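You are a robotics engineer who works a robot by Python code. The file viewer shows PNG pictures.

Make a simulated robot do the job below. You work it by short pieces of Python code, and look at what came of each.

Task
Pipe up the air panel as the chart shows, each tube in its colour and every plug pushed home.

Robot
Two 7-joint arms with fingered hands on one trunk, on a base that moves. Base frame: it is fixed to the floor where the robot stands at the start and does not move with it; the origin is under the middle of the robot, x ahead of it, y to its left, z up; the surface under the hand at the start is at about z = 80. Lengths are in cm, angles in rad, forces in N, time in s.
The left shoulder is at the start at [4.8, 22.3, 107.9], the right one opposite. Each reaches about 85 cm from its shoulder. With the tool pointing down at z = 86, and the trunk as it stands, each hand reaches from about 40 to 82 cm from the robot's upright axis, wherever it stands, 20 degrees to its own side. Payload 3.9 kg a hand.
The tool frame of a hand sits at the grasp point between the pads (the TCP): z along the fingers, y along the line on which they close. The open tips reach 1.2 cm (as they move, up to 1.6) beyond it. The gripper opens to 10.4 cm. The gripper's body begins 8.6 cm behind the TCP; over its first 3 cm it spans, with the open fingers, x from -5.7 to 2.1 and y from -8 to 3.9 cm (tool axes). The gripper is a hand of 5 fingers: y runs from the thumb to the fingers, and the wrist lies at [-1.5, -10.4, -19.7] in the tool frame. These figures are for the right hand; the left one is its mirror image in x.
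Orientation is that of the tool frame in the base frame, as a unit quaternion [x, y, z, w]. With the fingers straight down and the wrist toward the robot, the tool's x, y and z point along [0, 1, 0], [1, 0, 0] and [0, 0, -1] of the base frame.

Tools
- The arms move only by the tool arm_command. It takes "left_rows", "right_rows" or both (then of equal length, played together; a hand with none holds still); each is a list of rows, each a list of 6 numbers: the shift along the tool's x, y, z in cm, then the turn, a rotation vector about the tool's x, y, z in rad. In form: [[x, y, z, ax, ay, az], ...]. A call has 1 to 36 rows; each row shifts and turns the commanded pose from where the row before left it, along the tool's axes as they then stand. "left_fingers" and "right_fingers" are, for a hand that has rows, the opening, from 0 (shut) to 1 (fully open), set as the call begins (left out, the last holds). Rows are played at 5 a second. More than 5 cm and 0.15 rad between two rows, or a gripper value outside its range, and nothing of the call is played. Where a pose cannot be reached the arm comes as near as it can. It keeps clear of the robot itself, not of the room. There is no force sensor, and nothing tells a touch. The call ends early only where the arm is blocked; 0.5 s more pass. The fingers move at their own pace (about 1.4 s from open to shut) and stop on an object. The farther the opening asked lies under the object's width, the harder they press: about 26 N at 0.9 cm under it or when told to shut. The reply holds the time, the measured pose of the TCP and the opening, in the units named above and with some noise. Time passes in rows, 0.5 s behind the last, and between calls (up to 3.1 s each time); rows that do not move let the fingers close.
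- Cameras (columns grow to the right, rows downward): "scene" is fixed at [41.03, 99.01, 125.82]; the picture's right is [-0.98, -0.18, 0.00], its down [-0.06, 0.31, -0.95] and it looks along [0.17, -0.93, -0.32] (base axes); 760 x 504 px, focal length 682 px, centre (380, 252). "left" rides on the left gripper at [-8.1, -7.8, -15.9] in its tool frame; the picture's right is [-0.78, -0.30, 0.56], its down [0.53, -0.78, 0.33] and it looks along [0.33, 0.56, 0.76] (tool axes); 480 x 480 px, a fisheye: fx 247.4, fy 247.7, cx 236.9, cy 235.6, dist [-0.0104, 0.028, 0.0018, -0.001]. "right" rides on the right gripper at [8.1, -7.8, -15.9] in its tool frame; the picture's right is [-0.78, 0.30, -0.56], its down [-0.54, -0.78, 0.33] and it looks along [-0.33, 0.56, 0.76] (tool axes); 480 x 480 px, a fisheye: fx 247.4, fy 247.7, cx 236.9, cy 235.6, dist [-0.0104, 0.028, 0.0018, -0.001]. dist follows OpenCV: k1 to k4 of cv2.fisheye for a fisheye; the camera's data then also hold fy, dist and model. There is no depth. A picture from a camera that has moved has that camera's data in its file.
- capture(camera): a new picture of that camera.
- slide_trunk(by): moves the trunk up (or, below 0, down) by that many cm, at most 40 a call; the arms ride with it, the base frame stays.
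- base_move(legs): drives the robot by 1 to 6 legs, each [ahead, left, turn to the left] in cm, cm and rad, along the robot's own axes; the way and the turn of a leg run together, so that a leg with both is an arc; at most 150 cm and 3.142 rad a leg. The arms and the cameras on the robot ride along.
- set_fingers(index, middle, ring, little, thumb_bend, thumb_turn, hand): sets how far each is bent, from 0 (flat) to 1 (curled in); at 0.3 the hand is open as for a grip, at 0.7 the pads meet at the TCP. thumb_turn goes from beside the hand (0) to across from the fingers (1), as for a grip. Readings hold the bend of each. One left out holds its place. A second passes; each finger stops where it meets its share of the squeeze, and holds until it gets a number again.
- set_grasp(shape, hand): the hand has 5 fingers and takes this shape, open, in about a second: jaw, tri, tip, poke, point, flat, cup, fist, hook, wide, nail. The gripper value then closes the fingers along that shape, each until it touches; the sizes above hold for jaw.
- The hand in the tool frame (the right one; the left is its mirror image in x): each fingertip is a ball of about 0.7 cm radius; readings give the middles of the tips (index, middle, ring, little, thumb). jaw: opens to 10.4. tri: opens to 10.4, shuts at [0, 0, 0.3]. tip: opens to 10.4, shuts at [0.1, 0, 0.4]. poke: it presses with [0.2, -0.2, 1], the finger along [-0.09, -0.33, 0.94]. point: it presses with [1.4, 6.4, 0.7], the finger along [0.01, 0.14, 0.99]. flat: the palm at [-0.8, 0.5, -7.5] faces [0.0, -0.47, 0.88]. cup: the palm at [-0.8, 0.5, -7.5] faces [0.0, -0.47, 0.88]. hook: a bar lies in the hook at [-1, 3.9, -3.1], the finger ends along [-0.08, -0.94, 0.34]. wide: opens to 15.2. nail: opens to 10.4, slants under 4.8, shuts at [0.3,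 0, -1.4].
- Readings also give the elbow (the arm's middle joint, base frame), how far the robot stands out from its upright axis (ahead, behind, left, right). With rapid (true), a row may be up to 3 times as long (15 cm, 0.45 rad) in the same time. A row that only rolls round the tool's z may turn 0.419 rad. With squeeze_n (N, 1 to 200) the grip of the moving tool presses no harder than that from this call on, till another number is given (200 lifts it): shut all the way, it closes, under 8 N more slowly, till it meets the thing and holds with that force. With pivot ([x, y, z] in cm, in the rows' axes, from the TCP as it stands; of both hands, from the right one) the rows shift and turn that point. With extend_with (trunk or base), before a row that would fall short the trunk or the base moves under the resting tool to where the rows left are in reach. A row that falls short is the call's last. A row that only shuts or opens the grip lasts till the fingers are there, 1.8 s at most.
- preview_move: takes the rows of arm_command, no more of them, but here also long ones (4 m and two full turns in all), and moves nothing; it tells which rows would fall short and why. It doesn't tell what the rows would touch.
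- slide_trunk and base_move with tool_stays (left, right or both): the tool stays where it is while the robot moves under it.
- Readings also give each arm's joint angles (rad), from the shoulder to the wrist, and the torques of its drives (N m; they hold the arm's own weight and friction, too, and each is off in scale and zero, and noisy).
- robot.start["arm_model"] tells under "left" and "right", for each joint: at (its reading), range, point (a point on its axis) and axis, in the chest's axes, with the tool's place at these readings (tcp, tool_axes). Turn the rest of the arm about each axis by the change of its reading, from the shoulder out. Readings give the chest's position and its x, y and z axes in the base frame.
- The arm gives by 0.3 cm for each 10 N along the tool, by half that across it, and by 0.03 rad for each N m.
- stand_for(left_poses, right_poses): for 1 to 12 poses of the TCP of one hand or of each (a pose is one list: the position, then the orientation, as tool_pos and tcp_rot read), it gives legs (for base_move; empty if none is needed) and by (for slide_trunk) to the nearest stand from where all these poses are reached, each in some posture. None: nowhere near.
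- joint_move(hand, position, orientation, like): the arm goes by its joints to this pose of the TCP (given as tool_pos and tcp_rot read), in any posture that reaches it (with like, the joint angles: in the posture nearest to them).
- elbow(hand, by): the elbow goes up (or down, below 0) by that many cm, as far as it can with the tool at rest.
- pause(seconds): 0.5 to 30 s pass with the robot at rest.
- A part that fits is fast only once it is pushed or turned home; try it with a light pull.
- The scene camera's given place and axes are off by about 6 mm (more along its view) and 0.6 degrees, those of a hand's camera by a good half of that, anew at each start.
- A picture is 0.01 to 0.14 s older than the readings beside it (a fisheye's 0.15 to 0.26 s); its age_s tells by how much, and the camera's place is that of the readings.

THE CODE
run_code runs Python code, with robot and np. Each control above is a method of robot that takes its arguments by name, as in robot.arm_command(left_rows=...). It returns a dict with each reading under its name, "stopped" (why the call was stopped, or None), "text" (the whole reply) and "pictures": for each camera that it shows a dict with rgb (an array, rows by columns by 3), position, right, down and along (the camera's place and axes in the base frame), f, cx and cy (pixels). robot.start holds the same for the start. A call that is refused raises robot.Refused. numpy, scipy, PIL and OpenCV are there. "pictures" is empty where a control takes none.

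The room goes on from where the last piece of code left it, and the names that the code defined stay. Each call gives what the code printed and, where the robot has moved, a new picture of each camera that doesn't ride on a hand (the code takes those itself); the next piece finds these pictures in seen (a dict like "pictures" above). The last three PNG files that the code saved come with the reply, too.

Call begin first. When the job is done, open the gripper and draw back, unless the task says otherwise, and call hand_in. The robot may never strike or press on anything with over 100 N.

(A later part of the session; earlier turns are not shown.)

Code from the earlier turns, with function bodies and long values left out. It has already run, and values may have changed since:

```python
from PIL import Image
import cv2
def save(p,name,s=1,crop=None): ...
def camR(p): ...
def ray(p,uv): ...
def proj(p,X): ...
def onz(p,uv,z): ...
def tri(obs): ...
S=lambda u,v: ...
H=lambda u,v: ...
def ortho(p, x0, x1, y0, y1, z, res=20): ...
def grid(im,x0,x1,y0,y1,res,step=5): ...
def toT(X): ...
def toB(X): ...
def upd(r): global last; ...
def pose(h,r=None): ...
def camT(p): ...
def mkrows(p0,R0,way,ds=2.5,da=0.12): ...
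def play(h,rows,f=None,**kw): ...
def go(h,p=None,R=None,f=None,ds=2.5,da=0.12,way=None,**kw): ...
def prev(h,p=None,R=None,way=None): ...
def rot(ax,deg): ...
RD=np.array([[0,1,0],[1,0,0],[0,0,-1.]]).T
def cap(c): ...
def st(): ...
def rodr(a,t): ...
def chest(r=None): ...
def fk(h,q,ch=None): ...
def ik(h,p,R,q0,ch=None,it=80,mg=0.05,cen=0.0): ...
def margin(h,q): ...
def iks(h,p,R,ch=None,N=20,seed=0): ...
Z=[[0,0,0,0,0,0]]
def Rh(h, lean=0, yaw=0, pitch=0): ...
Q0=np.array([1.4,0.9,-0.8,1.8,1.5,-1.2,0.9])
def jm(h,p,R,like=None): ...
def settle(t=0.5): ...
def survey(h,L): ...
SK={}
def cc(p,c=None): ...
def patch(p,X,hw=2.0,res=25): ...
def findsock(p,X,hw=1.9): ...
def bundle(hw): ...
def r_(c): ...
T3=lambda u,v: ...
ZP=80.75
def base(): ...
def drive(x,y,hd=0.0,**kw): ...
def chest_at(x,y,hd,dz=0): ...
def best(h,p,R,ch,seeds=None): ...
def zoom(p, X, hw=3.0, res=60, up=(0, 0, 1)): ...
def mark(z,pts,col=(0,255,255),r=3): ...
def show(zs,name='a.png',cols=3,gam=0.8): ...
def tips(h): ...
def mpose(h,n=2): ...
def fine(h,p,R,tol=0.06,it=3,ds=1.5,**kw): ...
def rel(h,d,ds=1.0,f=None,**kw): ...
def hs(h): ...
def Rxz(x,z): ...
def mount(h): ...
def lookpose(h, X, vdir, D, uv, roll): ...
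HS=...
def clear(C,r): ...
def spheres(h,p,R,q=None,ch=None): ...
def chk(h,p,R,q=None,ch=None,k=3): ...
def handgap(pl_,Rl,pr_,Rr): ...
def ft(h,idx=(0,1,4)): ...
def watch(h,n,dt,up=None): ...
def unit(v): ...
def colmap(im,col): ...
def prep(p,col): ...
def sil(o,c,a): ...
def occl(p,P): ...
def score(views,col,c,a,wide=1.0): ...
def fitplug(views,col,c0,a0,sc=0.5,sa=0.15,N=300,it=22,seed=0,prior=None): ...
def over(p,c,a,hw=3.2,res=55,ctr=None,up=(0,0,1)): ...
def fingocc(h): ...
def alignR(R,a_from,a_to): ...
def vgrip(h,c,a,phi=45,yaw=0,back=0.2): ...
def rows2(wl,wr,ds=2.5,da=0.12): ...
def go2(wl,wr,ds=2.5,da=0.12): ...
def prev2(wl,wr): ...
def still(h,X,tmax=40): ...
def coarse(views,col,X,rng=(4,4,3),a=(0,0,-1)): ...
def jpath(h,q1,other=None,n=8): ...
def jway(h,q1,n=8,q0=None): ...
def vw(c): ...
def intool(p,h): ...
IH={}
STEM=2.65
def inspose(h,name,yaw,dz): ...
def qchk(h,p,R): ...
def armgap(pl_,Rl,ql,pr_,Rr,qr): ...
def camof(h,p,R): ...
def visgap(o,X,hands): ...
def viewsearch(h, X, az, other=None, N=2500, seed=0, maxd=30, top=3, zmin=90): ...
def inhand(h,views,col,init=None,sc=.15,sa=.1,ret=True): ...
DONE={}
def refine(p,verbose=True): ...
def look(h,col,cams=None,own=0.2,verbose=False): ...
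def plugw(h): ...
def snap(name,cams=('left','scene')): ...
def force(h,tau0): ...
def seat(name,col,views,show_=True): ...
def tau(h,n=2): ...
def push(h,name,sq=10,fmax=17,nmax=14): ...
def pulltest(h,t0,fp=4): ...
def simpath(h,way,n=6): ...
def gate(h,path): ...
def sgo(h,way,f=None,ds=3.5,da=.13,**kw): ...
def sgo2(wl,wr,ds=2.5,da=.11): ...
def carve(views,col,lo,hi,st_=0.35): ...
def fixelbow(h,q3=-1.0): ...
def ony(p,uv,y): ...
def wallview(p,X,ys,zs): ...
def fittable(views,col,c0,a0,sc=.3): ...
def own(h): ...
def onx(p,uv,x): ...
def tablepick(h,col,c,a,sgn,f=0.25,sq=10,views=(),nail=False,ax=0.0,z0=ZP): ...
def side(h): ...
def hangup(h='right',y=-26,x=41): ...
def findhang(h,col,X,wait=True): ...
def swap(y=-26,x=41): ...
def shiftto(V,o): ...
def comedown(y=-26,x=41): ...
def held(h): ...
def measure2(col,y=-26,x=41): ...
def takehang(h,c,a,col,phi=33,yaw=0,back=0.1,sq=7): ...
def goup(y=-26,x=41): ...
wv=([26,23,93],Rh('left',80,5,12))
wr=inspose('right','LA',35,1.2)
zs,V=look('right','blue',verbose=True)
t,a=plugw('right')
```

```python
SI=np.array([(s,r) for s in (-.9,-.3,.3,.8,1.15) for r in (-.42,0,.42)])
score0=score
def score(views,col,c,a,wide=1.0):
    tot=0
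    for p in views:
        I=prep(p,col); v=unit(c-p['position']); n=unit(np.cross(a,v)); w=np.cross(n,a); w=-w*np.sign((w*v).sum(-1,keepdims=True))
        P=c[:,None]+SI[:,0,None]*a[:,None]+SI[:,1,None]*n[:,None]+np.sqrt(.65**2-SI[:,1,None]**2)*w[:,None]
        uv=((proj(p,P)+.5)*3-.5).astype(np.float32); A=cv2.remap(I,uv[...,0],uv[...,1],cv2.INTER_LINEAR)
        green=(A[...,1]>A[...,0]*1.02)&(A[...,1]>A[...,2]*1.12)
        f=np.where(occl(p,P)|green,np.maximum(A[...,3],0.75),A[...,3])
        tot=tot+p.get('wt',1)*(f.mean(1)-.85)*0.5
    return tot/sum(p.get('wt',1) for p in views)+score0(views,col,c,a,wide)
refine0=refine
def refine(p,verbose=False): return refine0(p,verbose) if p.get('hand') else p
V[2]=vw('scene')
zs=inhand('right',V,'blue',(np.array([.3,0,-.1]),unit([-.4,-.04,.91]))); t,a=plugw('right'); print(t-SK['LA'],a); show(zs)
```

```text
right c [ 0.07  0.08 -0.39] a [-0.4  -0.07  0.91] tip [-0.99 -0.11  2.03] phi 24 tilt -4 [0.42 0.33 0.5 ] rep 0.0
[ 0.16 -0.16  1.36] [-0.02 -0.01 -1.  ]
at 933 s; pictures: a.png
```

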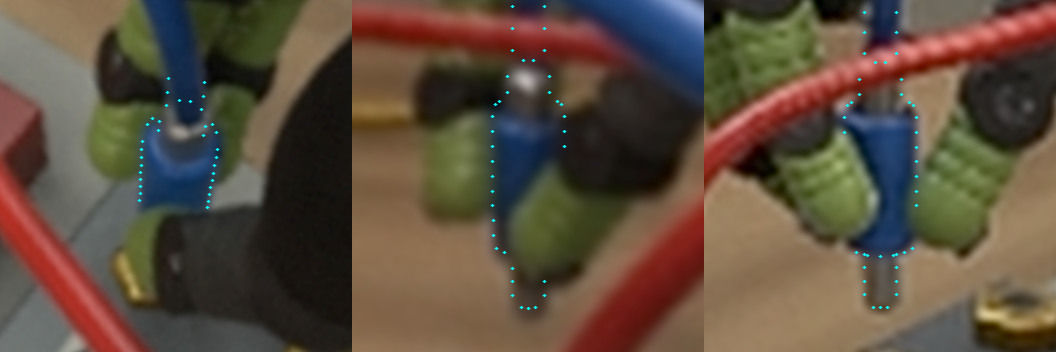

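```python
def align(h,name,yaw,col,dz=0.45,cams=None,tol=.16,n=3,extra=None):
    for i in range(n):
        w=inspose(h,name,yaw,dz); fine(h,*w,it=2,tol=.08)
        zs,V=look(h,col,cams); t,a=plugw(h); e=t-SK[name]; print('  off',e,'axis',a)
        if np.hypot(*e[:2])<tol*1.6 and np.hypot(*a[:2])<.06: break
    else: show(zs); raise RuntimeError('not aligned')
    rel(h,[-e[0],-e[1],0]); return zs
def start(h,name,depth=0.8):
    rel(h,[0,0,-.2],0.1); t0=tau(h); d=np.zeros(2)
    for i in range(8):
        rel(h,[d[0],d[1],-.3],0.2); settle(); F=force(h,t0); e=plugw(h)[0]-SK[name]; print(i,'tip',e,'F',F.round(1),ft(h))
        d=np.clip(F[:2]*0.03,-.12,.12)*(np.abs(F[:2])>1.2)
        if e[2]<-depth or F[2]>5: break
    return t0
zs=align('right','LA',35,'blue'); t0=start('right','LA',0.7)
zs+=[zoom(vw(c),SK['LA']+[0,0,1.2],3.2,55) for c in ('right','left','scene')]; show(zs); print(held('left'))
```

```text
right c [ 0.11  0.04 -0.3 ] a [-0.39 -0.06  0.92] tip [-0.91 -0.13  2.14] phi 23 tilt -4 [0.37 0.31 0.48] rep 0.0
  off [-0.05  0.02  0.49] axis [-0.    0.01 -1.  ]
0 tip [ 0.03 -0.07 -0.05] F [ 1.  -0.2  0.3] [ 0.84  0.78  0.44 -0.84  0.95  0.45  0.01 -1.04  0.31]
1 tip [ 0.05 -0.13 -0.25] F [-0.4 -0.9  1.9] [ 0.84  0.78  0.44 -0.84  0.95  0.45  0.01 -1.04  0.31]
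2 tip [ 0.08  0.02 -0.51] F [1.  0.3 4.1] [ 0.84  0.78  0.44 -0.84  0.95  0.45  0.01 -1.04  0.31]
3 tip [-0.05 -0.1  -0.64] F [-0.1 -0.3  4.2] [ 0.84  0.78  0.44 -0.84  0.95  0.45  0.01 -1.04  0.31]
4 tip [-0.01  0.   -0.72] F [-1.6 -0.3  6.6] [ 0.84  0.78  0.44 -0.91  1.04  0.24  0.01 -1.04  0.31]
1.97
at 945 s; pictures: scene, a.png
```

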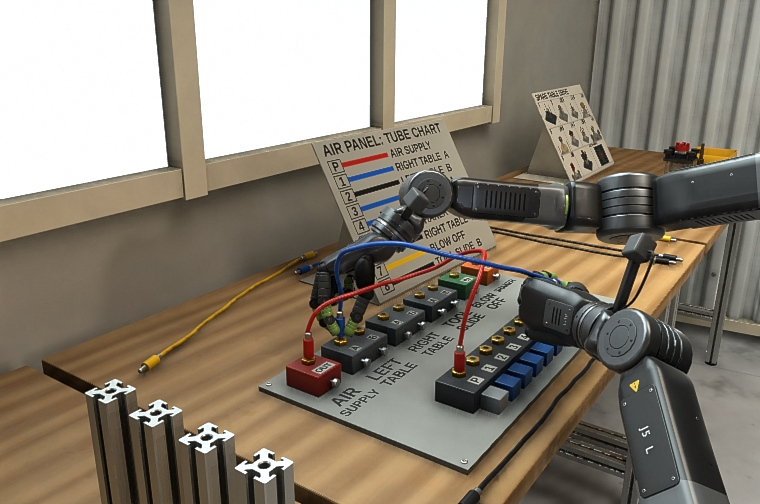

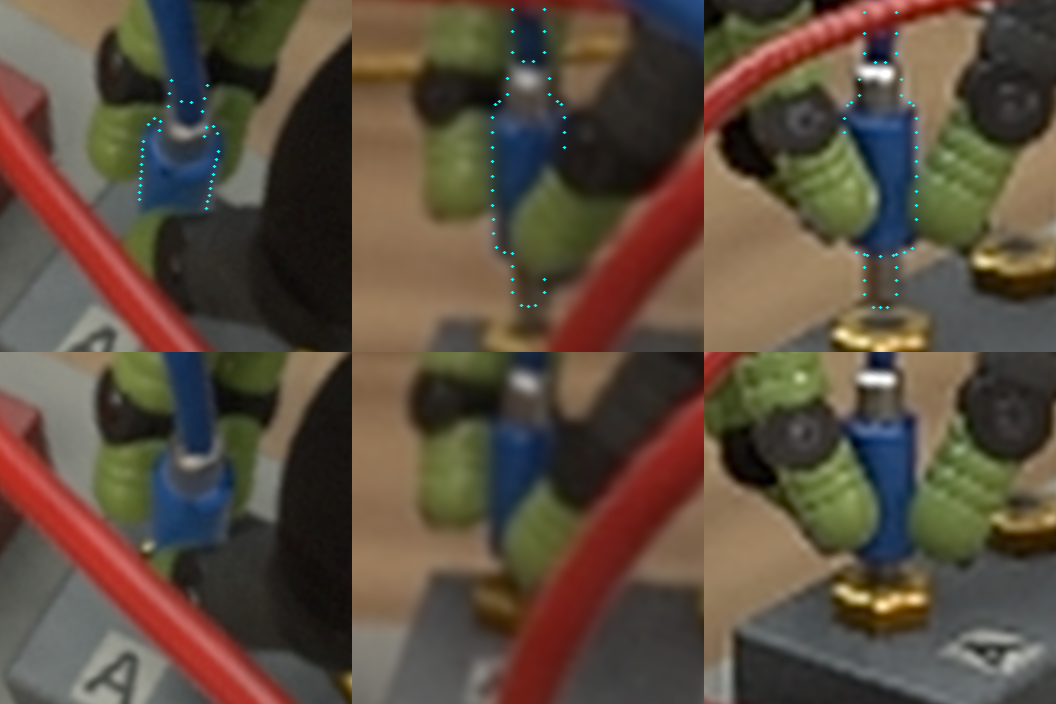

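```python
def regrip(h,name,t0,up=1.0,depth=0.75):
    F=force(h,t0); rel(h,[0,0,max(0,F[2]-1)*0.06]); play(h,Z,0.21); settle()
    p,R=pose(h); s=1 if h=='right' else -1; a=R.T@np.array([0,0,-1.])
    c=np.array([0.08*s,-.1,.38])+0.35*a; IH[h]=(c,a)
    fine(h,SK[name]+[0,0,-depth]-R@(c+STEM*a),R,it=2,tol=.1,ds=.5)
    play(h,Z,0.0,squeeze_n=10); settle(); print('regrip',ft(h))
def push(h,name,sq=10,fmax=16,nmax=12,t0=None):
    if sq: play(h,Z,squeeze_n=sq)
    if t0 is None: rel(h,[0,0,-.2],0.1); t0=tau(h)
    d=np.zeros(2); dz=-.35; tot=0; hold=0
    for i in range(nmax):
        r=rel(h,[d[0],d[1],dz],0.2); settle(); tot+=dz; F=force(h,t0); e=plugw(h)[0]-SK[name]
        print(' cmd %.2f'%tot,'tip',e,'F',F.round(1),ft(h)[[1,4,7]])
        if r.get('stopped'): break
        d=np.clip(F[:2]*0.03,-.15,.15)*(np.abs(F[:2])>1.2)
        if F[2]>fmax-3: hold+=1
        if e[2]>-0.45 and F[2]>9: raise RuntimeError('blocked at the mouth?')
        if hold>=4 or (hold>=1 and e[2]<-1.3 and i>0) or e[2]<-1.9: break
        dz=-.35 if F[2]<fmax-5 else (-.2 if F[2]<fmax else 0)
    return t0
regrip('right','LA',t0)
zs=[zoom(vw(c),SK['LA']+[0,0,1.2],3.2,55) for c in ('right','left','scene')]
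push('right','LA',sq=None,t0=t0)
zs+=[zoom(vw(c),SK['LA']+[0,0,1.2],3.2,55) for c in ('right','left','scene')]; show(zs); print(held('left'))
```

```text
regrip [ 0.92  0.62  0.45 -0.8   0.66  0.4   0.08 -1.47  0.3 ]
 cmd -0.35 tip [ 0.06 -0.02 -0.99] F [ 1.  -0.2  4.2] [ 0.65  0.64 -1.37]
 cmd -0.70 tip [ 0.09  0.12 -0.82] F [1.5 0.3 6.3] [ 0.65  0.64 -1.37]
 cmd -1.05 tip [ 0.15 -0.02 -1.09] F [-0.7 -1.7  9.4] [ 0.65  0.57 -1.37]
 cmd -1.40 tip [ 0.14  0.08 -1.67] F [ 0.8 -0.9  9. ] [ 0.56  0.57 -1.37]
 cmd -1.75 tip [ 0.16  0.1  -1.69] F [-1.2 -0.3 11.9] [ 0.56  0.57 -1.37]
 cmd -1.95 tip [ 0.16  0.11 -1.74] F [-1.2 -0.1 13.9] [ 0.56  0.57 -1.37]
1.97
at 959 s; pictures: scene, a.png
```

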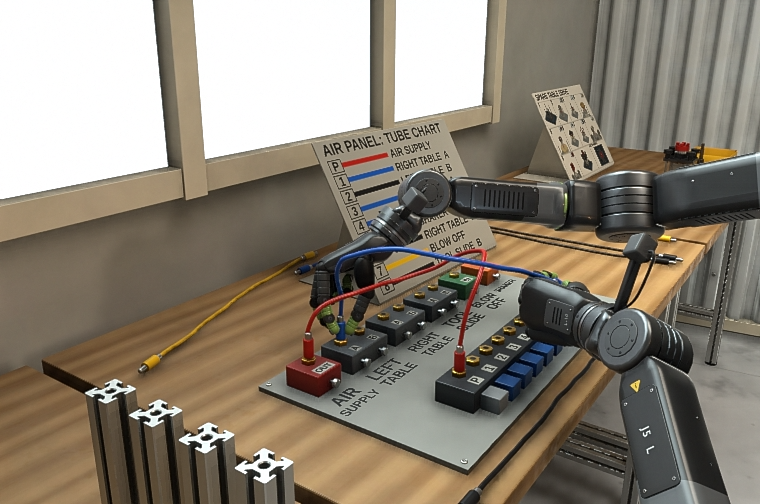

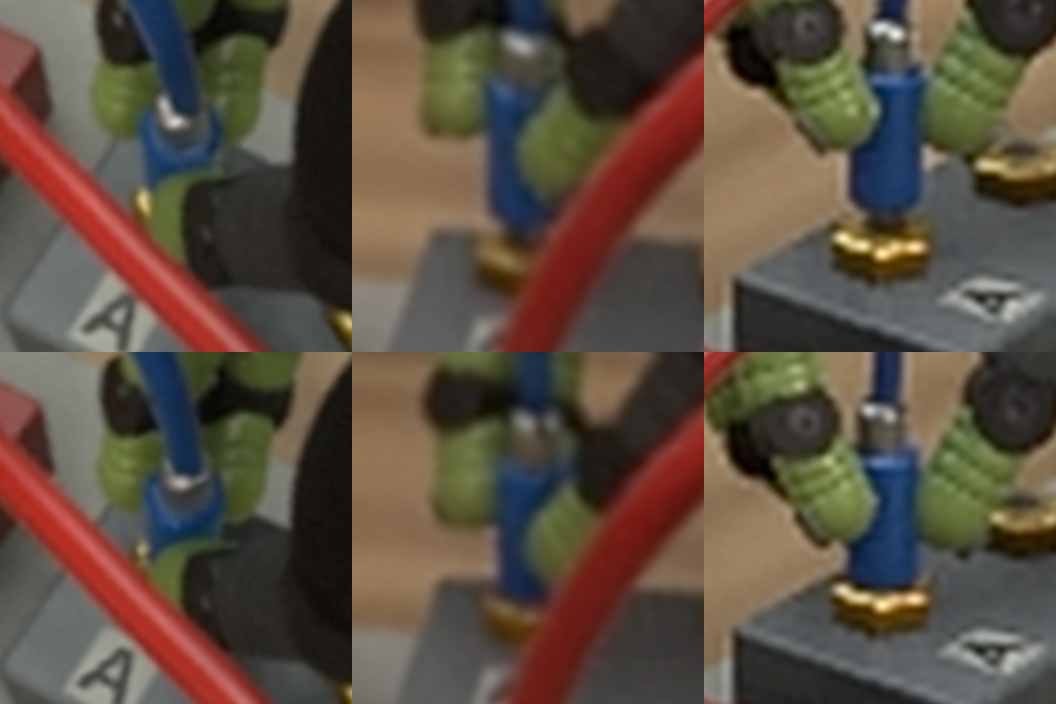

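```python
def gap(name,col,views):
    hs_=np.arange(-.4,1.2,.02); best=None
    for tx in (-.04,0,.04):
      for ty in (-.04,0,.04):
        a=unit([tx,ty,-1]); c=SK[name]+np.outer(hs_,[0,0,1])-1.3*a+0.5*np.r_[-a[:2],0]
        s=score(views,col,c,np.tile(a,(len(c),1))); i=s.argmax()
        if best is None or s[i]>best[0]: best=(s[i],hs_[i],c[i],a)
    print(name,'gap %.2f score %.2f'%(best[1],best[0])); return [over(p,best[2],best[3]) for p in views]
def letgo(h,name,col,t0,f=0.24):
    pulltest(h,t0); play(h,Z,f); settle(); R=pose(h)[1]; d=unit(np.r_[-R[:2,2]-0*R[:2,1],0]); s=1 if h=='right' else -1
    d=unit(np.r_[-s*R[:2,0],0]); rel(h,d*2.8+[0,0,1.8],1); DONE[name]=col; return d
d=letgo('right','LA','blue',t0); rel('right',d*4+[0,0,6],1.5); settle()
zs=gap('LA','blue',[vw('scene')])+gap('OUT','red',[vw('scene')])+gap('P','red',[vw('scene')])
sgo('right',[([50,18,108],Rh('right',35,25)),([38,2,108],Rh('right',55,35))])
drive(-21,22,0,tool_stays='left')
def manifviews(name):
    k=SK[name]; return (k+[-12,-13.6,6],Rh('right',75,45,5)),(k+[-19,4.4,4.5],Rh('right',78,20,5))
VA,VB=manifviews('4'); wl=inspose('left','4',25,4.0)
sgo2([(np.array([26,26,95.]),Rh('left',50,20)),wl],[([26,2,100],Rh('right',65,40)),VA]); settle()
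V=[refine(vw('left')),refine(vw('right'))]; V[0]['wt']=.3
sgo('right',VB); settle(); V+=[refine(vw('right'))]
zs+=inhand('left',V,'blue',IH['left'],sa=.2); show(zs); t,a=plugw('left'); print(t-SK['4'],a,ft('left')); save(V[2],'r.png',2)
```

```text
pull F [ 0.1  2.2 -9.3] rose 0.22 of 0.75
LA gap 0.30 score 0.76
OUT gap 0.30 score 0.74
P gap 0.14 score 0.79
left c [-0.2  -0.08  0.46] a [ 0.24 -0.19  0.95] tip [ 0.43 -0.57  2.99] phi 14 tilt -11 [0.36 0.52 0.31] rep 0.0
[ 0.26 -0.72  4.03] [ 0.09 -0.29 -0.95] [-0.89  0.66  0.38  0.89  0.49  0.28 -0.17 -1.18  0.28]
at 986 s; pictures: scene, a.png, r.png
```

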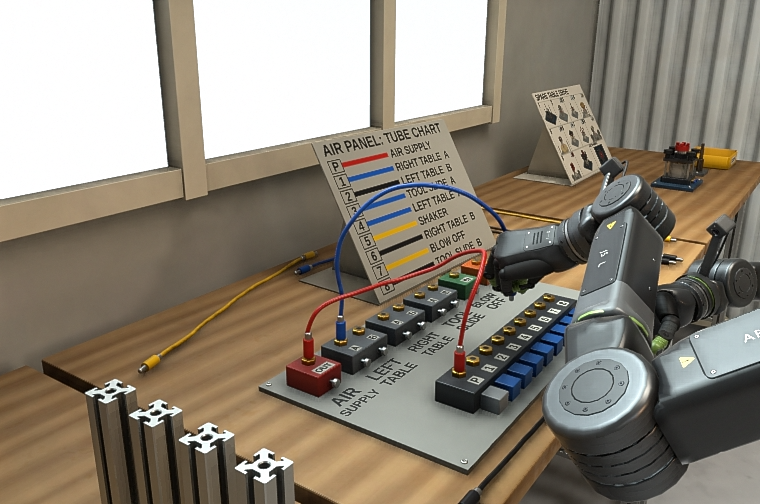

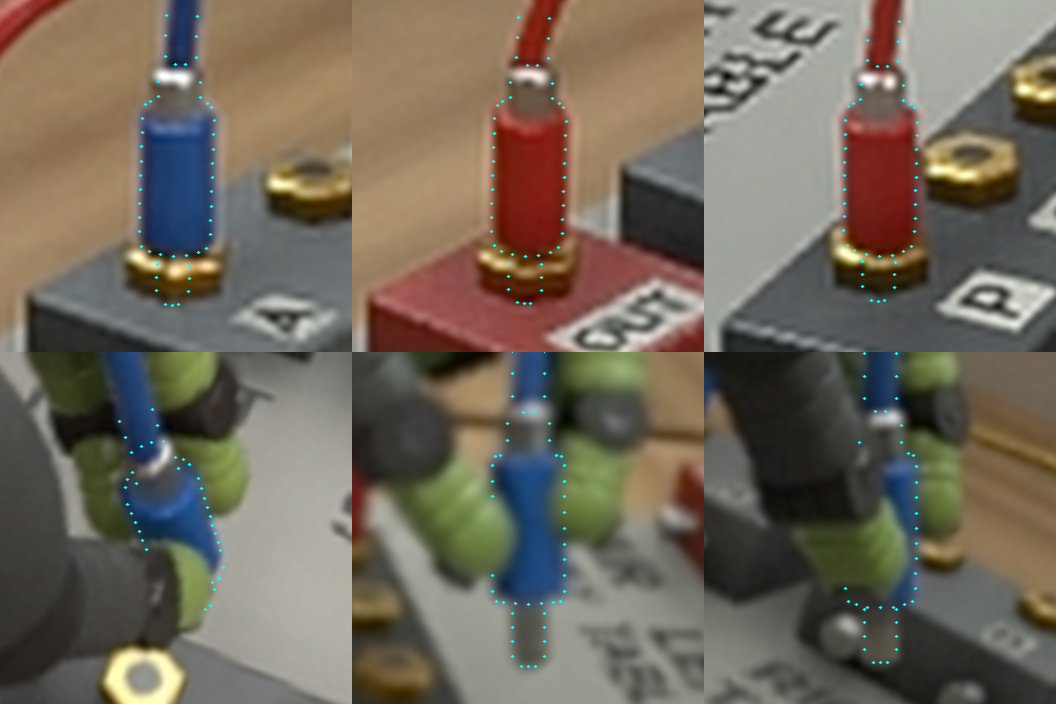

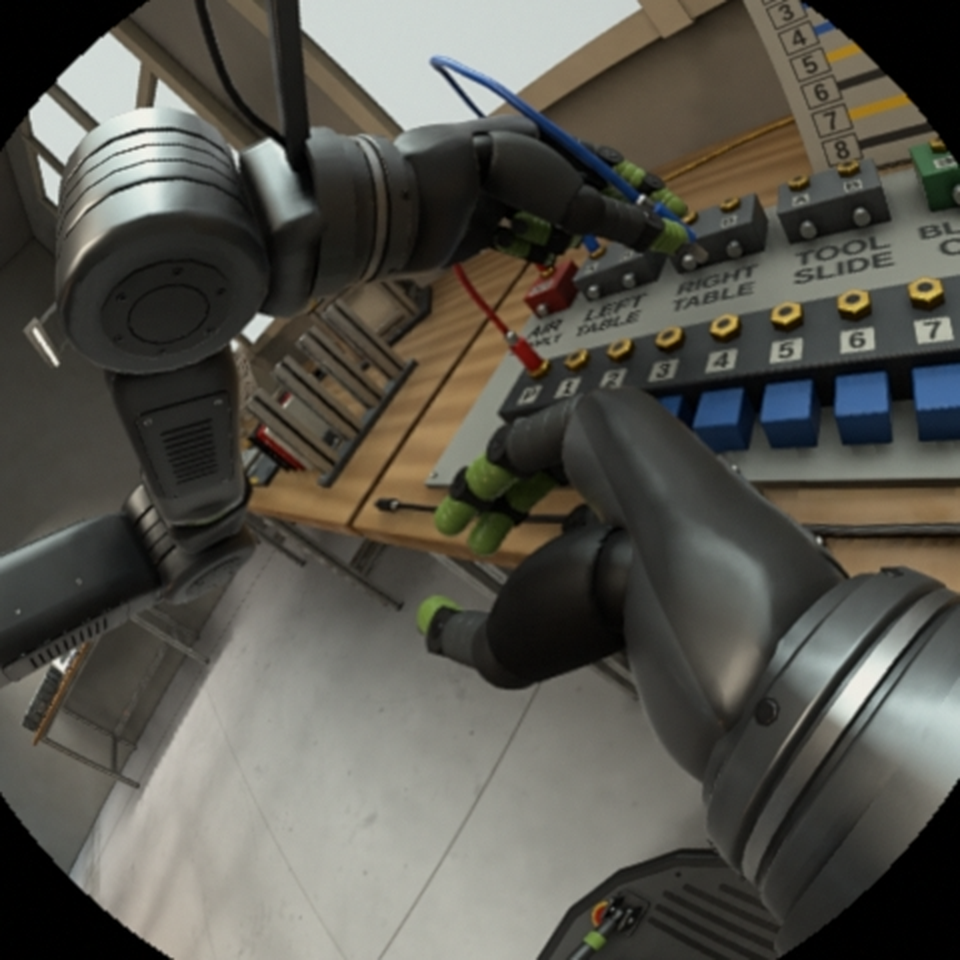

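```python
def alignm(name,yaw,col,dz=0.5,views=None,n=3):
    VA,VB=views or manifviews(name); order=[VB,VA] if np.linalg.norm(pose('right')[0]-VB[0])<np.linalg.norm(pose('right')[0]-VA[0]) else [VA,VB]
    for i in range(n):
        w=inspose('left',name,yaw,dz); sgo('left',w,ds=1.2,da=.06); fine('left',*w,it=2,tol=.08)
        V=[refine(vw('left')),refine(vw('right'))]; V[0]['wt']=.3
        sgo('right',order[1]); settle(); V+=[refine(vw('right'))]; order=order[::-1]
        zs=inhand('left',V,col,IH['left']); t,a=plugw('left'); e=t-SK[name]; print('  off',e,'axis',a)
        if np.hypot(*e[:2])<.27 and np.hypot(*a[:2])<.06: break
    else: show(zs); raise RuntimeError('not aligned')
    rel('left',[-e[0],-e[1],0]); return zs
zs=alignm('4',25,'blue'); show(zs,'b.png')
t0=push('left','4')
s_=vw('scene'); show([zoom(vw('right'),SK['4']+[0,0,1.2],3.2,55)]+[zoom(s_,SK[n]+[0,0,1.2],3.2,55) for n in ('LA','OUT','P')],cols=4)
```

```text
left c [-0.28 -0.04  0.4 ] a [ 0.24 -0.21  0.95] tip [ 0.36 -0.59  2.91] phi 14 tilt -12 [0.28 0.28 0.48] rep 0.0
  off [-0.07 -0.    0.79] axis [-0.02 -0.01 -1.  ]
 cmd -0.35 tip [-0.06  0.04  0.26] F [-0.3  0.8  0.5] [ 0.58  0.47 -1.15]
 cmd -0.70 tip [-0.04  0.02 -0.19] F [ 0.3 -0.9  0.5] [ 0.58  0.47 -1.15]
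 cmd -1.05 tip [ 0.02  0.06 -0.42] F [ 0.4 -3.1  2.1] [ 0.58  0.44 -1.22]
 cmd -1.40 tip [-0.01 -0.02 -0.69] F [-1.4 -0.7  4.4] [ 0.58  0.44 -1.22]
 cmd -1.75 tip [ 0.03 -0.04 -0.75] F [-1.6 -0.5  7.5] [ 0.58  0.44 -1.22]
 cmd -2.10 tip [-0.02  0.02 -0.96] F [-0.9 -0.8 10.5] [ 0.58  0.44 -1.22]
 cmd -2.45 tip [-0.07  0.02 -1.11] F [-0.8 -1.  13. ] [ 0.64  0.44 -1.07]
 cmd -2.65 tip [-0.1  -0.14 -1.55] F [ 0.  -0.9 10.2] [ 0.64  0.44 -1.07]
at 1006 s; pictures: scene, b.png, a.png
```

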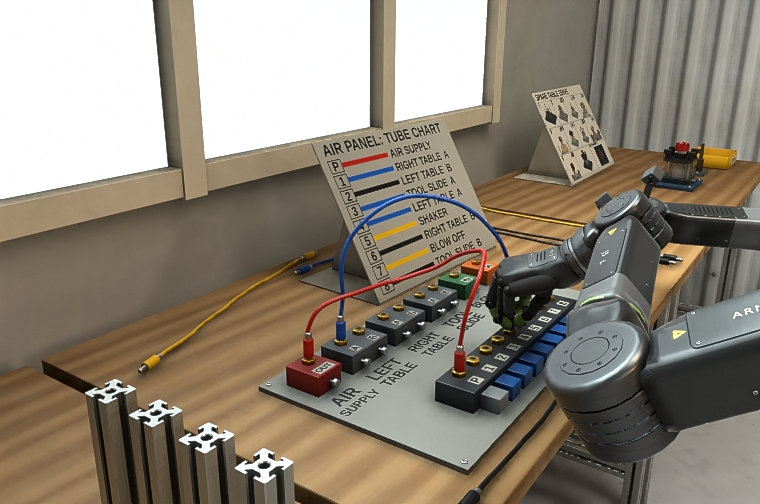

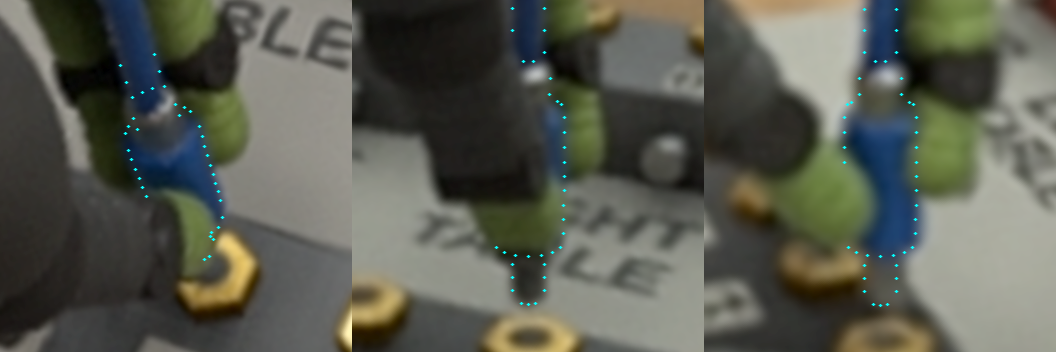

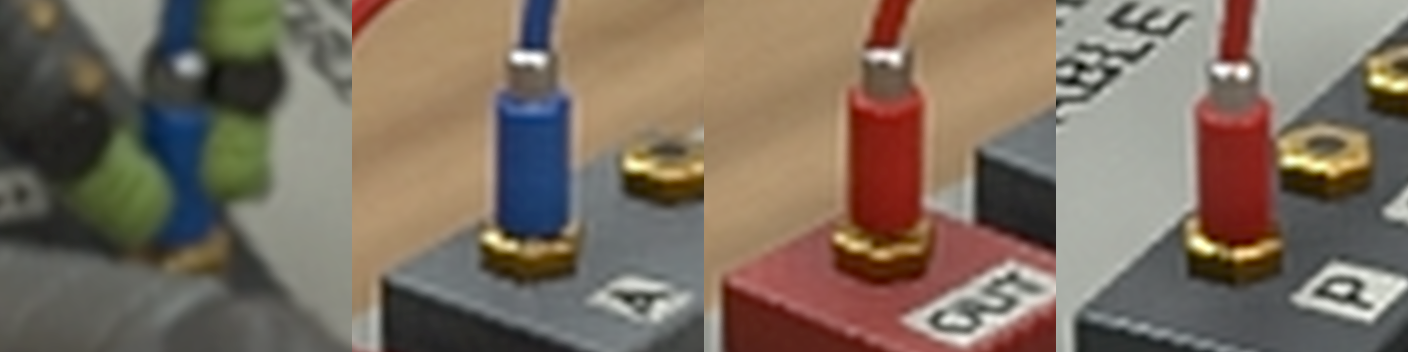

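```python
def pushto(h,t0,f,n=6):
    for i in range(n):
        F=force(h,t0)
        if F[2]>=f: break
        d=np.clip(F[:2]*0.03,-.12,.12)*(np.abs(F[:2])>1.2)
        rel(h,[d[0],d[1],-float(np.clip((f+1-F[2])*.07,.15,.6))],0.3); settle()
    return force(h,t0)
def letgo(h,name,col,t0,f=0.24):
    F=pushto(h,t0,13); z1=pose(h)[0][2]; print('home',F.round(1),plugw(h)[0]-SK[name])
    rel(h,[0,0,max(0,F[2])*0.07],0.3); settle()
    for i in range(3):
        if force(h,t0)[2]<-4: break
        rel(h,[0,0,.2]); settle()
    print('pull',force(h,t0).round(1),'rose %.2f'%(pose(h)[0][2]-z1))
    F=pushto(h,t0,10); print('again',F.round(1),'%.2f'%(pose(h)[0][2]-z1)); rel(h,[0,0,max(0,F[2]-3)*0.06],0.3)
    play(h,Z,f); settle(); R=pose(h)[1]; s=1 if h=='right' else -1
    d=unit(np.r_[-s*R[:2,0],0]); rel(h,d*2.6+[0,0,1.8],1); DONE[name]=col; return d
d=letgo('left','4','blue',t0); rel('left',[-5,1,3],1.5); settle()
sgo('left',([16,34,100],Rh('left',45,15)))
zs=gap('4','blue',[vw('scene')])+gap('4','blue',[refine(vw('right'))])+gap('P','red',[refine(vw('left'))]); show(zs)
```

```text
home [-2.3  2.2 16.1] [-0.16 -0.12 -1.53]
pull [-2.5  1.3 -8.1] rose 0.09
again [-1.3  1.9 12.6] -0.05
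Traceback (most recent call last):
  File "code101", line 20, in <module>
    sgo('left',([16,34,100],Rh('left',45,15)))
    ~~~^^^^^^^^^^^^^^^^^^^^^^^^^^^^^^^^^^^^^^^
  File "code62", line 24, in sgo
    if w[0]<0 or gp[0]<1.5 or 'every' not in tx: raise RuntimeError('not moved: %s %s %s'%(w,gp,tx[:250]))
                                                 ^^^^^^^^^^^^^^^^^^^^^^^^^^^^^^^^^^^^^^^^^^^^^^^^^^^^^^^^^
RuntimeError: not moved: (7.9, 'manif', 'iDIP', [24.5, 27.5, 92.1]) (15.6, 'tIP', 'iDIP') left hand would fall short: row 1 (row 1: joint 4 at its end (1 is at the shoulder); short by 6.0 cm and 0.227 rad; the last pose is in reach with the trunk moved by 10.0 cm; with extend_with the robot looks for a place from which the rows are in rea
at 1021 s; pictures: scene
```

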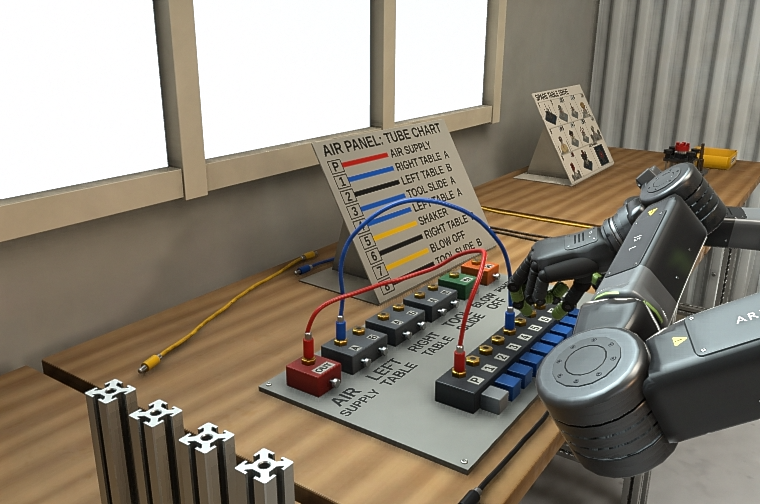

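```python
def repush(h,name,yaw,phi=30,side=4.0,f=0.26):
    s=1 if h=='right' else -1; a=np.array([-s*np.sin(np.radians(phi)),0,np.cos(np.radians(phi))]); IH[h]=(np.array([0.08*s,-.1,.38])+0.35*a,a)
    p,R=inspose(h,name,yaw,-1.3); d=unit(np.r_[-s*R[:2,0],0])
    sgo(h,[(p+d*(side+3)+[0,0,7],R),(p+d*side+[0,0,1.5],R)],f=f,ds=2.5); go(h,p+[0,0,.4],R,ds=1); fine(h,p+[0,0,.2],R,it=2,tol=.1,ds=.5)
    rel(h,[0,0,-.2]); t0=tau(h); play(h,Z,0.0,squeeze_n=10); settle(); z0=pose(h)[0][2]; print(name,'grip',ft(h))
    F=pushto(h,t0,12); print('pushed',F.round(1),'%.2f'%(pose(h)[0][2]-z0)); rel(h,[0,0,max(0,F[2]-3)*0.06],0.3)
    play(h,Z,f); settle(); rel(h,d*3+[0,0,1.8],1); rel(h,d*4+[0,0,6],2)
sgo('right',[([24,0,100],Rh('right',65,30)),([28,-6,108],Rh('right',45,20))])
sgo('left',[([24,27,104],Rh('left',35,15)),([28,45,110],Rh('left',30,10))]); print(fixelbow('left'))
drive(-13,30,0)
sgo('left',([44,56,104],Rh('left',30,10)))
repush('left','OUT',10)
sgo('left',([30,52,110],Rh('left',30,10)))
drive(-14,33,10)
sgo('right',([50,22,108],Rh('right',30,35)))
repush('right','LA',40)
sgo('left',([28,42,112],Rh('left',45,0,10))); upd(robot.elbow(hand='left',by=-12)); settle()
s_=vw('scene'); zs=[]
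for n in ('OUT','LA','P','4'): zs+=gap(n,DONE[n],[s_])
show(zs,cols=4)
```

```text
off by 0.40 cm 0.007 rad
[ 1.46  1.11 -0.84  2.    1.38 -1.37  1.19]
Traceback (most recent call last):
  File "code102", line 13, in <module>
    repush('left','OUT',10)
    ~~~~~~^^^^^^^^^^^^^^^^^
  File "code102", line 5, in repush
    sgo(h,[(p+d*(side+3)+[0,0,7],R),(p+d*side+[0,0,1.5],R)],f=f,ds=2.5); go(h,p+[0,0,.4],R,ds=1); fine(h,p+[0,0,.2],R,it=2,tol=.1,ds=.5)
    ~~~^^^^^^^^^^^^^^^^^^^^^^^^^^^^^^^^^^^^^^^^^^^^^^^^^^^^^^^^^^^^^^^^
  File "code62", line 24, in sgo
    if w[0]<0 or gp[0]<1.5 or 'every' not in tx: raise RuntimeError('not moved: %s %s %s'%(w,gp,tx[:250]))
                                                 ^^^^^^^^^^^^^^^^^^^^^^^^^^^^^^^^^^^^^^^^^^^^^^^^^^^^^^^^^
RuntimeError: not moved: (-1.1, 'posts', 'fa1', [49.0, 50.7, 88.1]) (44.6, 'cam', 'iDIP') every row is in reach
left fingertips at the last pose, as now bent (base frame): [[67.6, 23.6, 88.3], [68.0, 25.1, 87.4], [66.5, 30.1, 91.8], [66.8, 31.4, 91.7], [63.9, 25.5, 87.9]]
at 1032 s; pictures: scene
```

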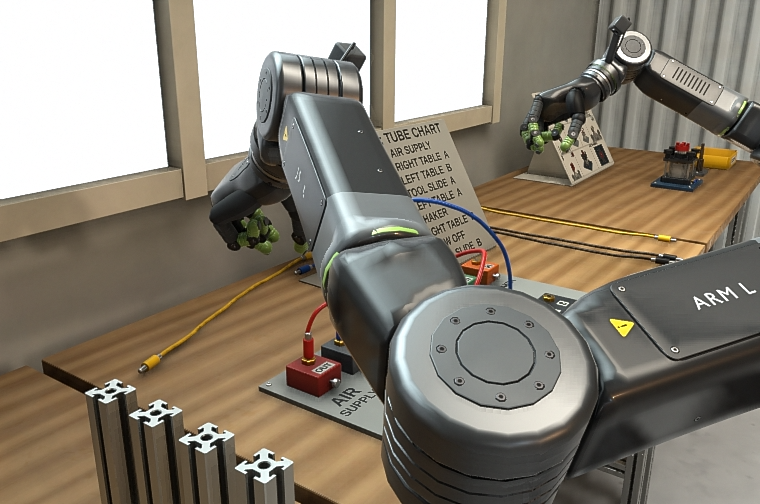

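```python
drive(-18,22,0,tool_stays='left'); upd(robot.elbow(hand='left',by=4))
repush('left','OUT',20)
sgo('left',([30,50,110],Rh('left',30,10)))
drive(-14,33,10)
sgo('right',([50,22,108],Rh('right',30,35)))
repush('right','LA',40)
sgo('left',([28,42,112],Rh('left',45,0,10))); upd(robot.elbow(hand='left',by=-12)); settle()
s_=vw('scene'); zs=[]
for n in ('OUT','LA','P','4'): zs+=gap(n,DONE[n],[s_])
show(zs,cols=4)
```

```text
OUT grip [-0.76  1.13  0.43  0.87  1.05  0.36  0.07 -1.18  0.29]
pushed [-0.5  0.3 12. ] -0.43
off by 0.43 cm 0.004 rad
LA grip [ 0.86  0.77  0.41 -0.81  0.86  0.5  -0.06 -1.37  0.3 ]
pushed [-1.1 -0.5 12.9] -0.27
off by 0.41 cm 0.004 rad
OUT gap 0.16 score 0.78
LA gap 0.30 score 0.72
P gap -0.34 score -0.34
4 gap 0.30 score -0.39
at 1086 s; pictures: scene, a.png
```

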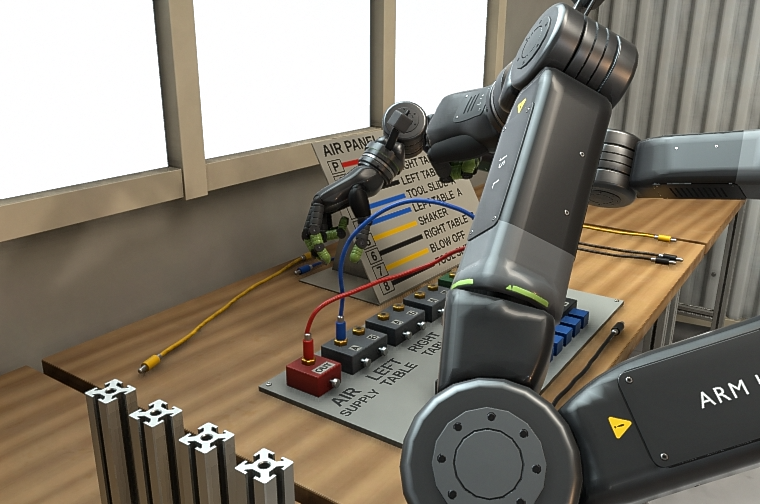

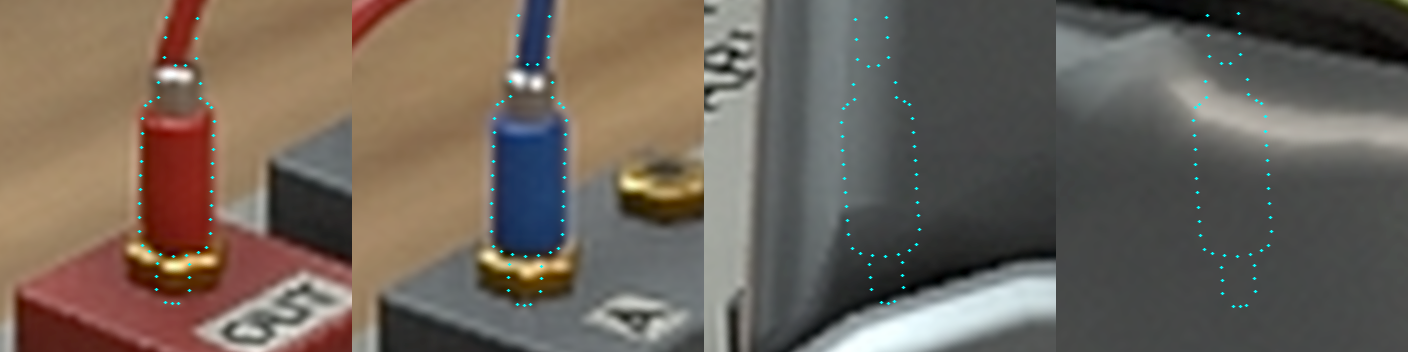

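```python
sgo('right',[([50,18,108],Rh('right',35,25)),([34,0,112],Rh('right',35,10))])
sgo('left',([26,48,120],Rh('left',45,0,25))); print(fixelbow('left',-1.3),fixelbow('right'))
upd(robot.set_grasp(shape='nail',hand='right')); play('right',Z,0.25)
drive(-16,-14,0); st()
for bx,by,hd in ((8,-14,0),(8,-17,8),(6,-17,10)):
    ch=chest_at(bx,by,hd,-4); X=np.array([80.7,-36.5,79.4]); q,n=ik('right',X,RD,Q0,ch,cen=.3); print(q,n,chk('right',X,RD,q,ch,k=5))
```

```text
[ 1.9   1.02 -1.15  2.37  1.15 -1.13  1.84] [ 1.3   1.62 -0.76  1.74  2.07 -1.25  0.39]
left [ 25.67  -5.09 119.96] x [ 0.11  0.7  -0.7 ] y [0.94 0.15 0.3 ] z [ 0.31 -0.7  -0.65] w 2.49 q [ 1.9   1.02 -1.15  2.36  1.15 -1.13  1.84] elb [  4.75  36.04 117.72]
right [ 25.82 -53.45 112.  ] x [-0.01  0.82  0.57] y [1.   0.01 0.  ] z [-0.    0.57 -0.82] w 2.64 q [ 1.3   1.62 -0.76  1.75  2.06 -1.25  0.39] elb [-11.62 -68.49 114.  ]
base [-15.62 -13.42] 0.4 trunk [-24.4, 14.8] t 1099.9
[ 1.3   0.35 -1.01  0.77  0.81 -1.    0.37] 9.123948305738499e-09 [(-0.6, 'table', 'iDIP'), (1.8, 'chart', 'cam'), (6.7, 'wall', 'iPIP'), (7.3, 'sill', 'palm'), (28.8, 'plate', 'cam')]
[ 1.23  0.57 -1.02  1.02  0.78 -1.08  0.56] 5.803506445362836e-09 [(-0.6, 'table', 'iDIP'), (1.8, 'chart', 'cam'), (6.7, 'wall', 'iPIP'), (7.3, 'sill', 'palm'), (28.8, 'plate', 'cam')]
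[ 1.24  0.56 -0.99  0.93  0.79 -1.05  0.51] 7.620941568166848e-09 [(-0.6, 'table', 'iDIP'), (1.8, 'chart', 'cam'), (6.7, 'wall', 'iPIP'), (7.3, 'sill', 'palm'), (28.8, 'plate', 'cam')]
at 1100 s; pictures: scene
```

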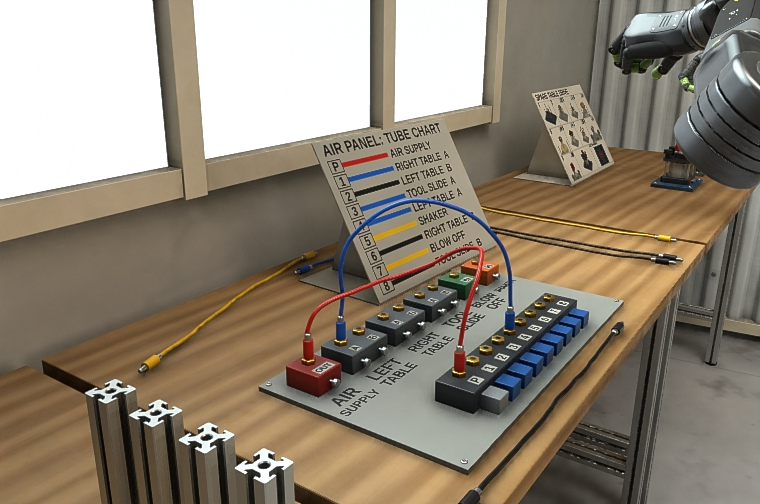

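```python
drive(6,-16,8); upd(robot.slide_trunk(by=-3))
sgo('right',[([62,-46,104],Rh('right',15,0,10)),([76,-42,92],Rh('right',5,0,5))]); settle(); pa=vw('right'); st()
B=(66,90,-56,-20)
Image.fromarray(grid(ortho(pa,*B,ZP,36),*B,36,2)).save('a.png')
```

```text
left [ 45.7   -2.3  117.01] x [ 0.02  0.71 -0.7 ] y [0.92 0.27 0.3 ] z [ 0.4  -0.65 -0.65] w 2.49 q [ 1.55  0.84 -0.66  2.39  1.11 -1.45  1.72] elb [ 26.18  33.51 108.05]
right [ 76.14 -41.89  91.73] x [-0.    1.    0.09] y [ 1.   -0.01  0.09] z [ 0.09  0.08 -0.99] w 2.64 q [ 1.23  0.81 -0.76  1.37  0.86 -1.25  0.52] elb [ 37.88 -56.88 100.23]
base [  5.49 -15.57] 8.0 trunk [-21.4, 17.8] t 1107.0
at 1107 s; pictures: scene, a.png
```

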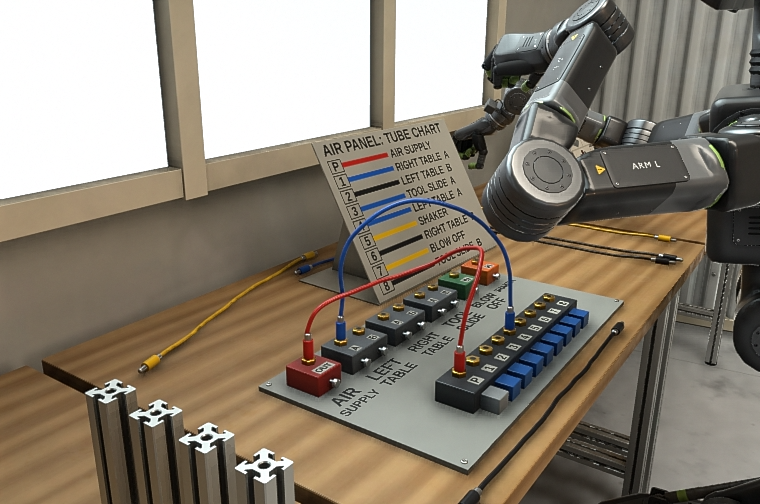

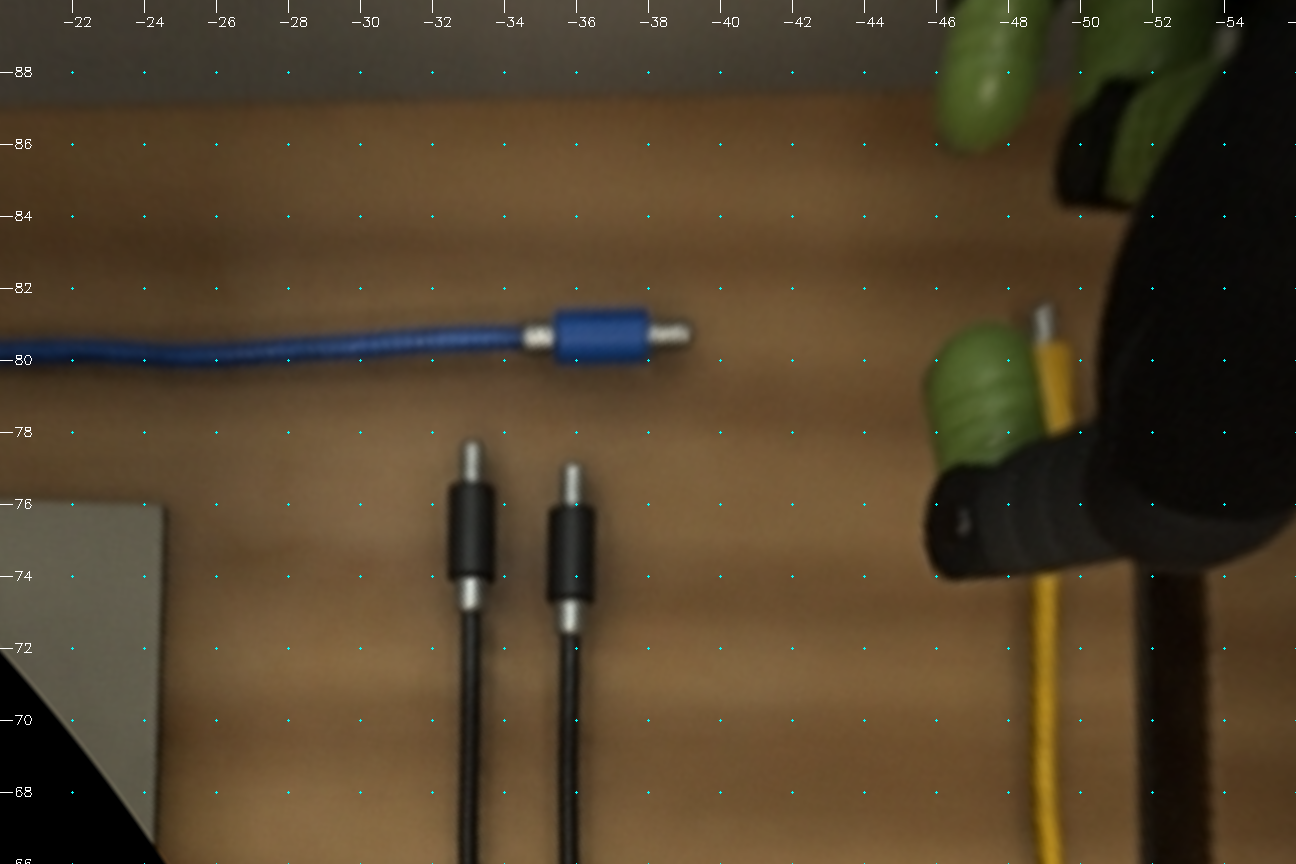

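```python
HS0=HS.copy()
Rp=RD.copy()
sgo('right',([80.65,-39,84],Rp),ds=2); fine('right',[80.65,-39,80.6],Rp,tol=.15,it=2); rel('right',[0,0,-.95],.4); settle()
rel('right',[0,2.5,0],.5); rel('right',[0,-.5,0],.5); rel('right',[0,0,5],1.5); settle(); pa=vw('right')
Image.fromarray(grid(ortho(pa,*B,ZP,24),*B,24,2)).save('b.png')
zs=tablepick('right','blue',[80.65,-36.7],[0.01,-1,0],-1,nail=True,sq=8,views=[]); show(zs)
```

```text
plug [ 80.76 -36.56  80.74] [ 0.04 -1.   -0.  ] [0.54 0.38]
 z 79.23 [1.9 1.3 4.4] [ 0.24  2.01 -1.42 -0.94 -0.43 -4.71  0.19 -2.13 -1.52]
held 0.87 [ 0.4   1.05 -1.34 -0.86 -0.28 -5.75  0.17 -1.32 -1.46]
at 1133 s; pictures: scene, b.png, a.png
```

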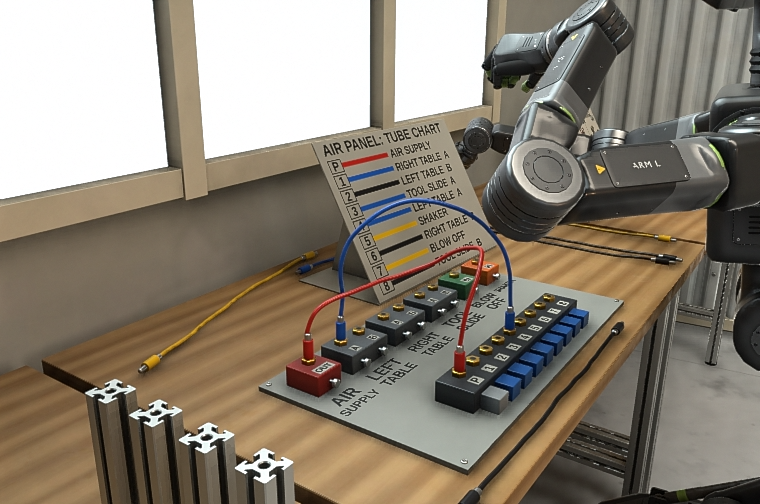

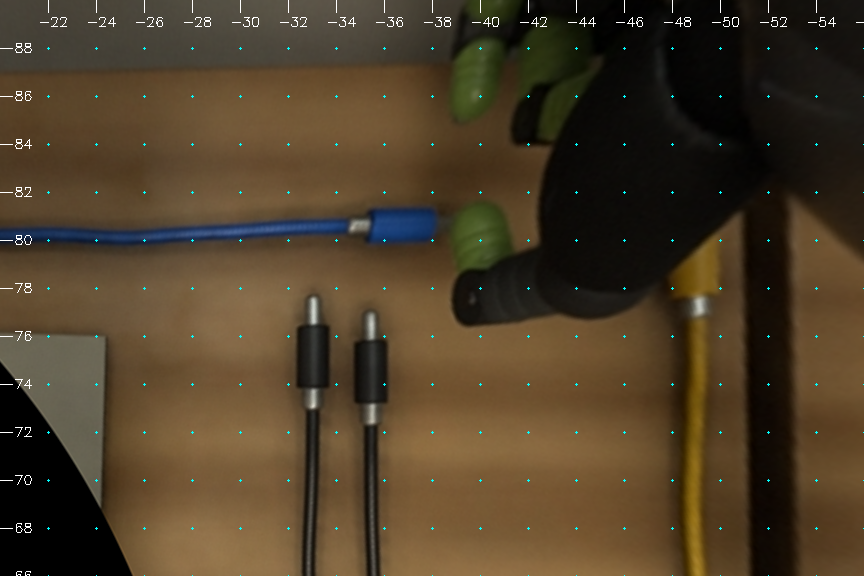

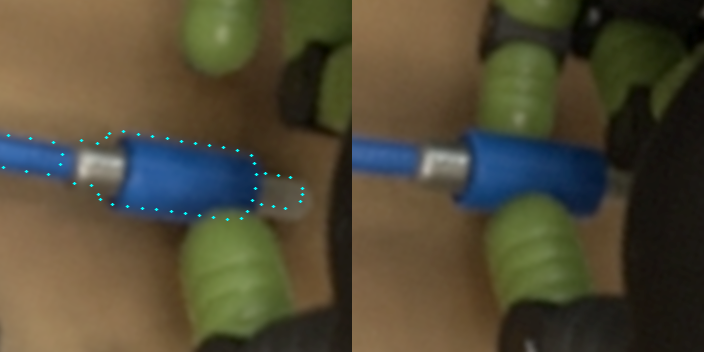

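```python
sgo('right',[([80,-46,86],Rh('right',0,-5)),([72,-51,87],Rh('right',0,-20))],ds=1.5,da=.08); print(held('right'))
drive(-8,-17,0,tool_stays='right'); print(held('right'),base())
sgo('right',[([60,-50,88],Rh('right',0,-35))],ds=1.5,da=.08); print(held('right'))
drive(-17,-20,0,tool_stays='right'); print(held('right'),base())
sgo('right',[([42,-46,90],Rh('right',0,-45))],ds=1.5,da=.08); print(held('right')); settle()
save(vw('right'),'r.png',2); st()
```

```text
2.33
2.33 [ -8.09 -17.56   0.13]
2.46
2.34 [-17.32 -20.01   0.01]
2.34
left [ 24.46 -11.36 117.09] x [ 0.11  0.7  -0.71] y [0.94 0.15 0.3 ] z [ 0.31 -0.7  -0.64] w 2.49 q [ 1.55  0.84 -0.67  2.39  1.1  -1.44  1.72] elb [  9.06  26.46 108.05]
right [ 41.91 -46.19  89.81] x [0.71 0.71 0.  ] y [ 0.71 -0.71 -0.  ] z [ 0.  0. -1.] w 0.89 q [ 1.17  0.57 -0.79  1.65  0.43 -1.95  1.29] elb [ 12.92 -58.34  96.75]
base [-17.32 -20.01] 0.8 trunk [-21.4, 17.7] t 1151.7
at 1152 s; pictures: scene, r.png
```

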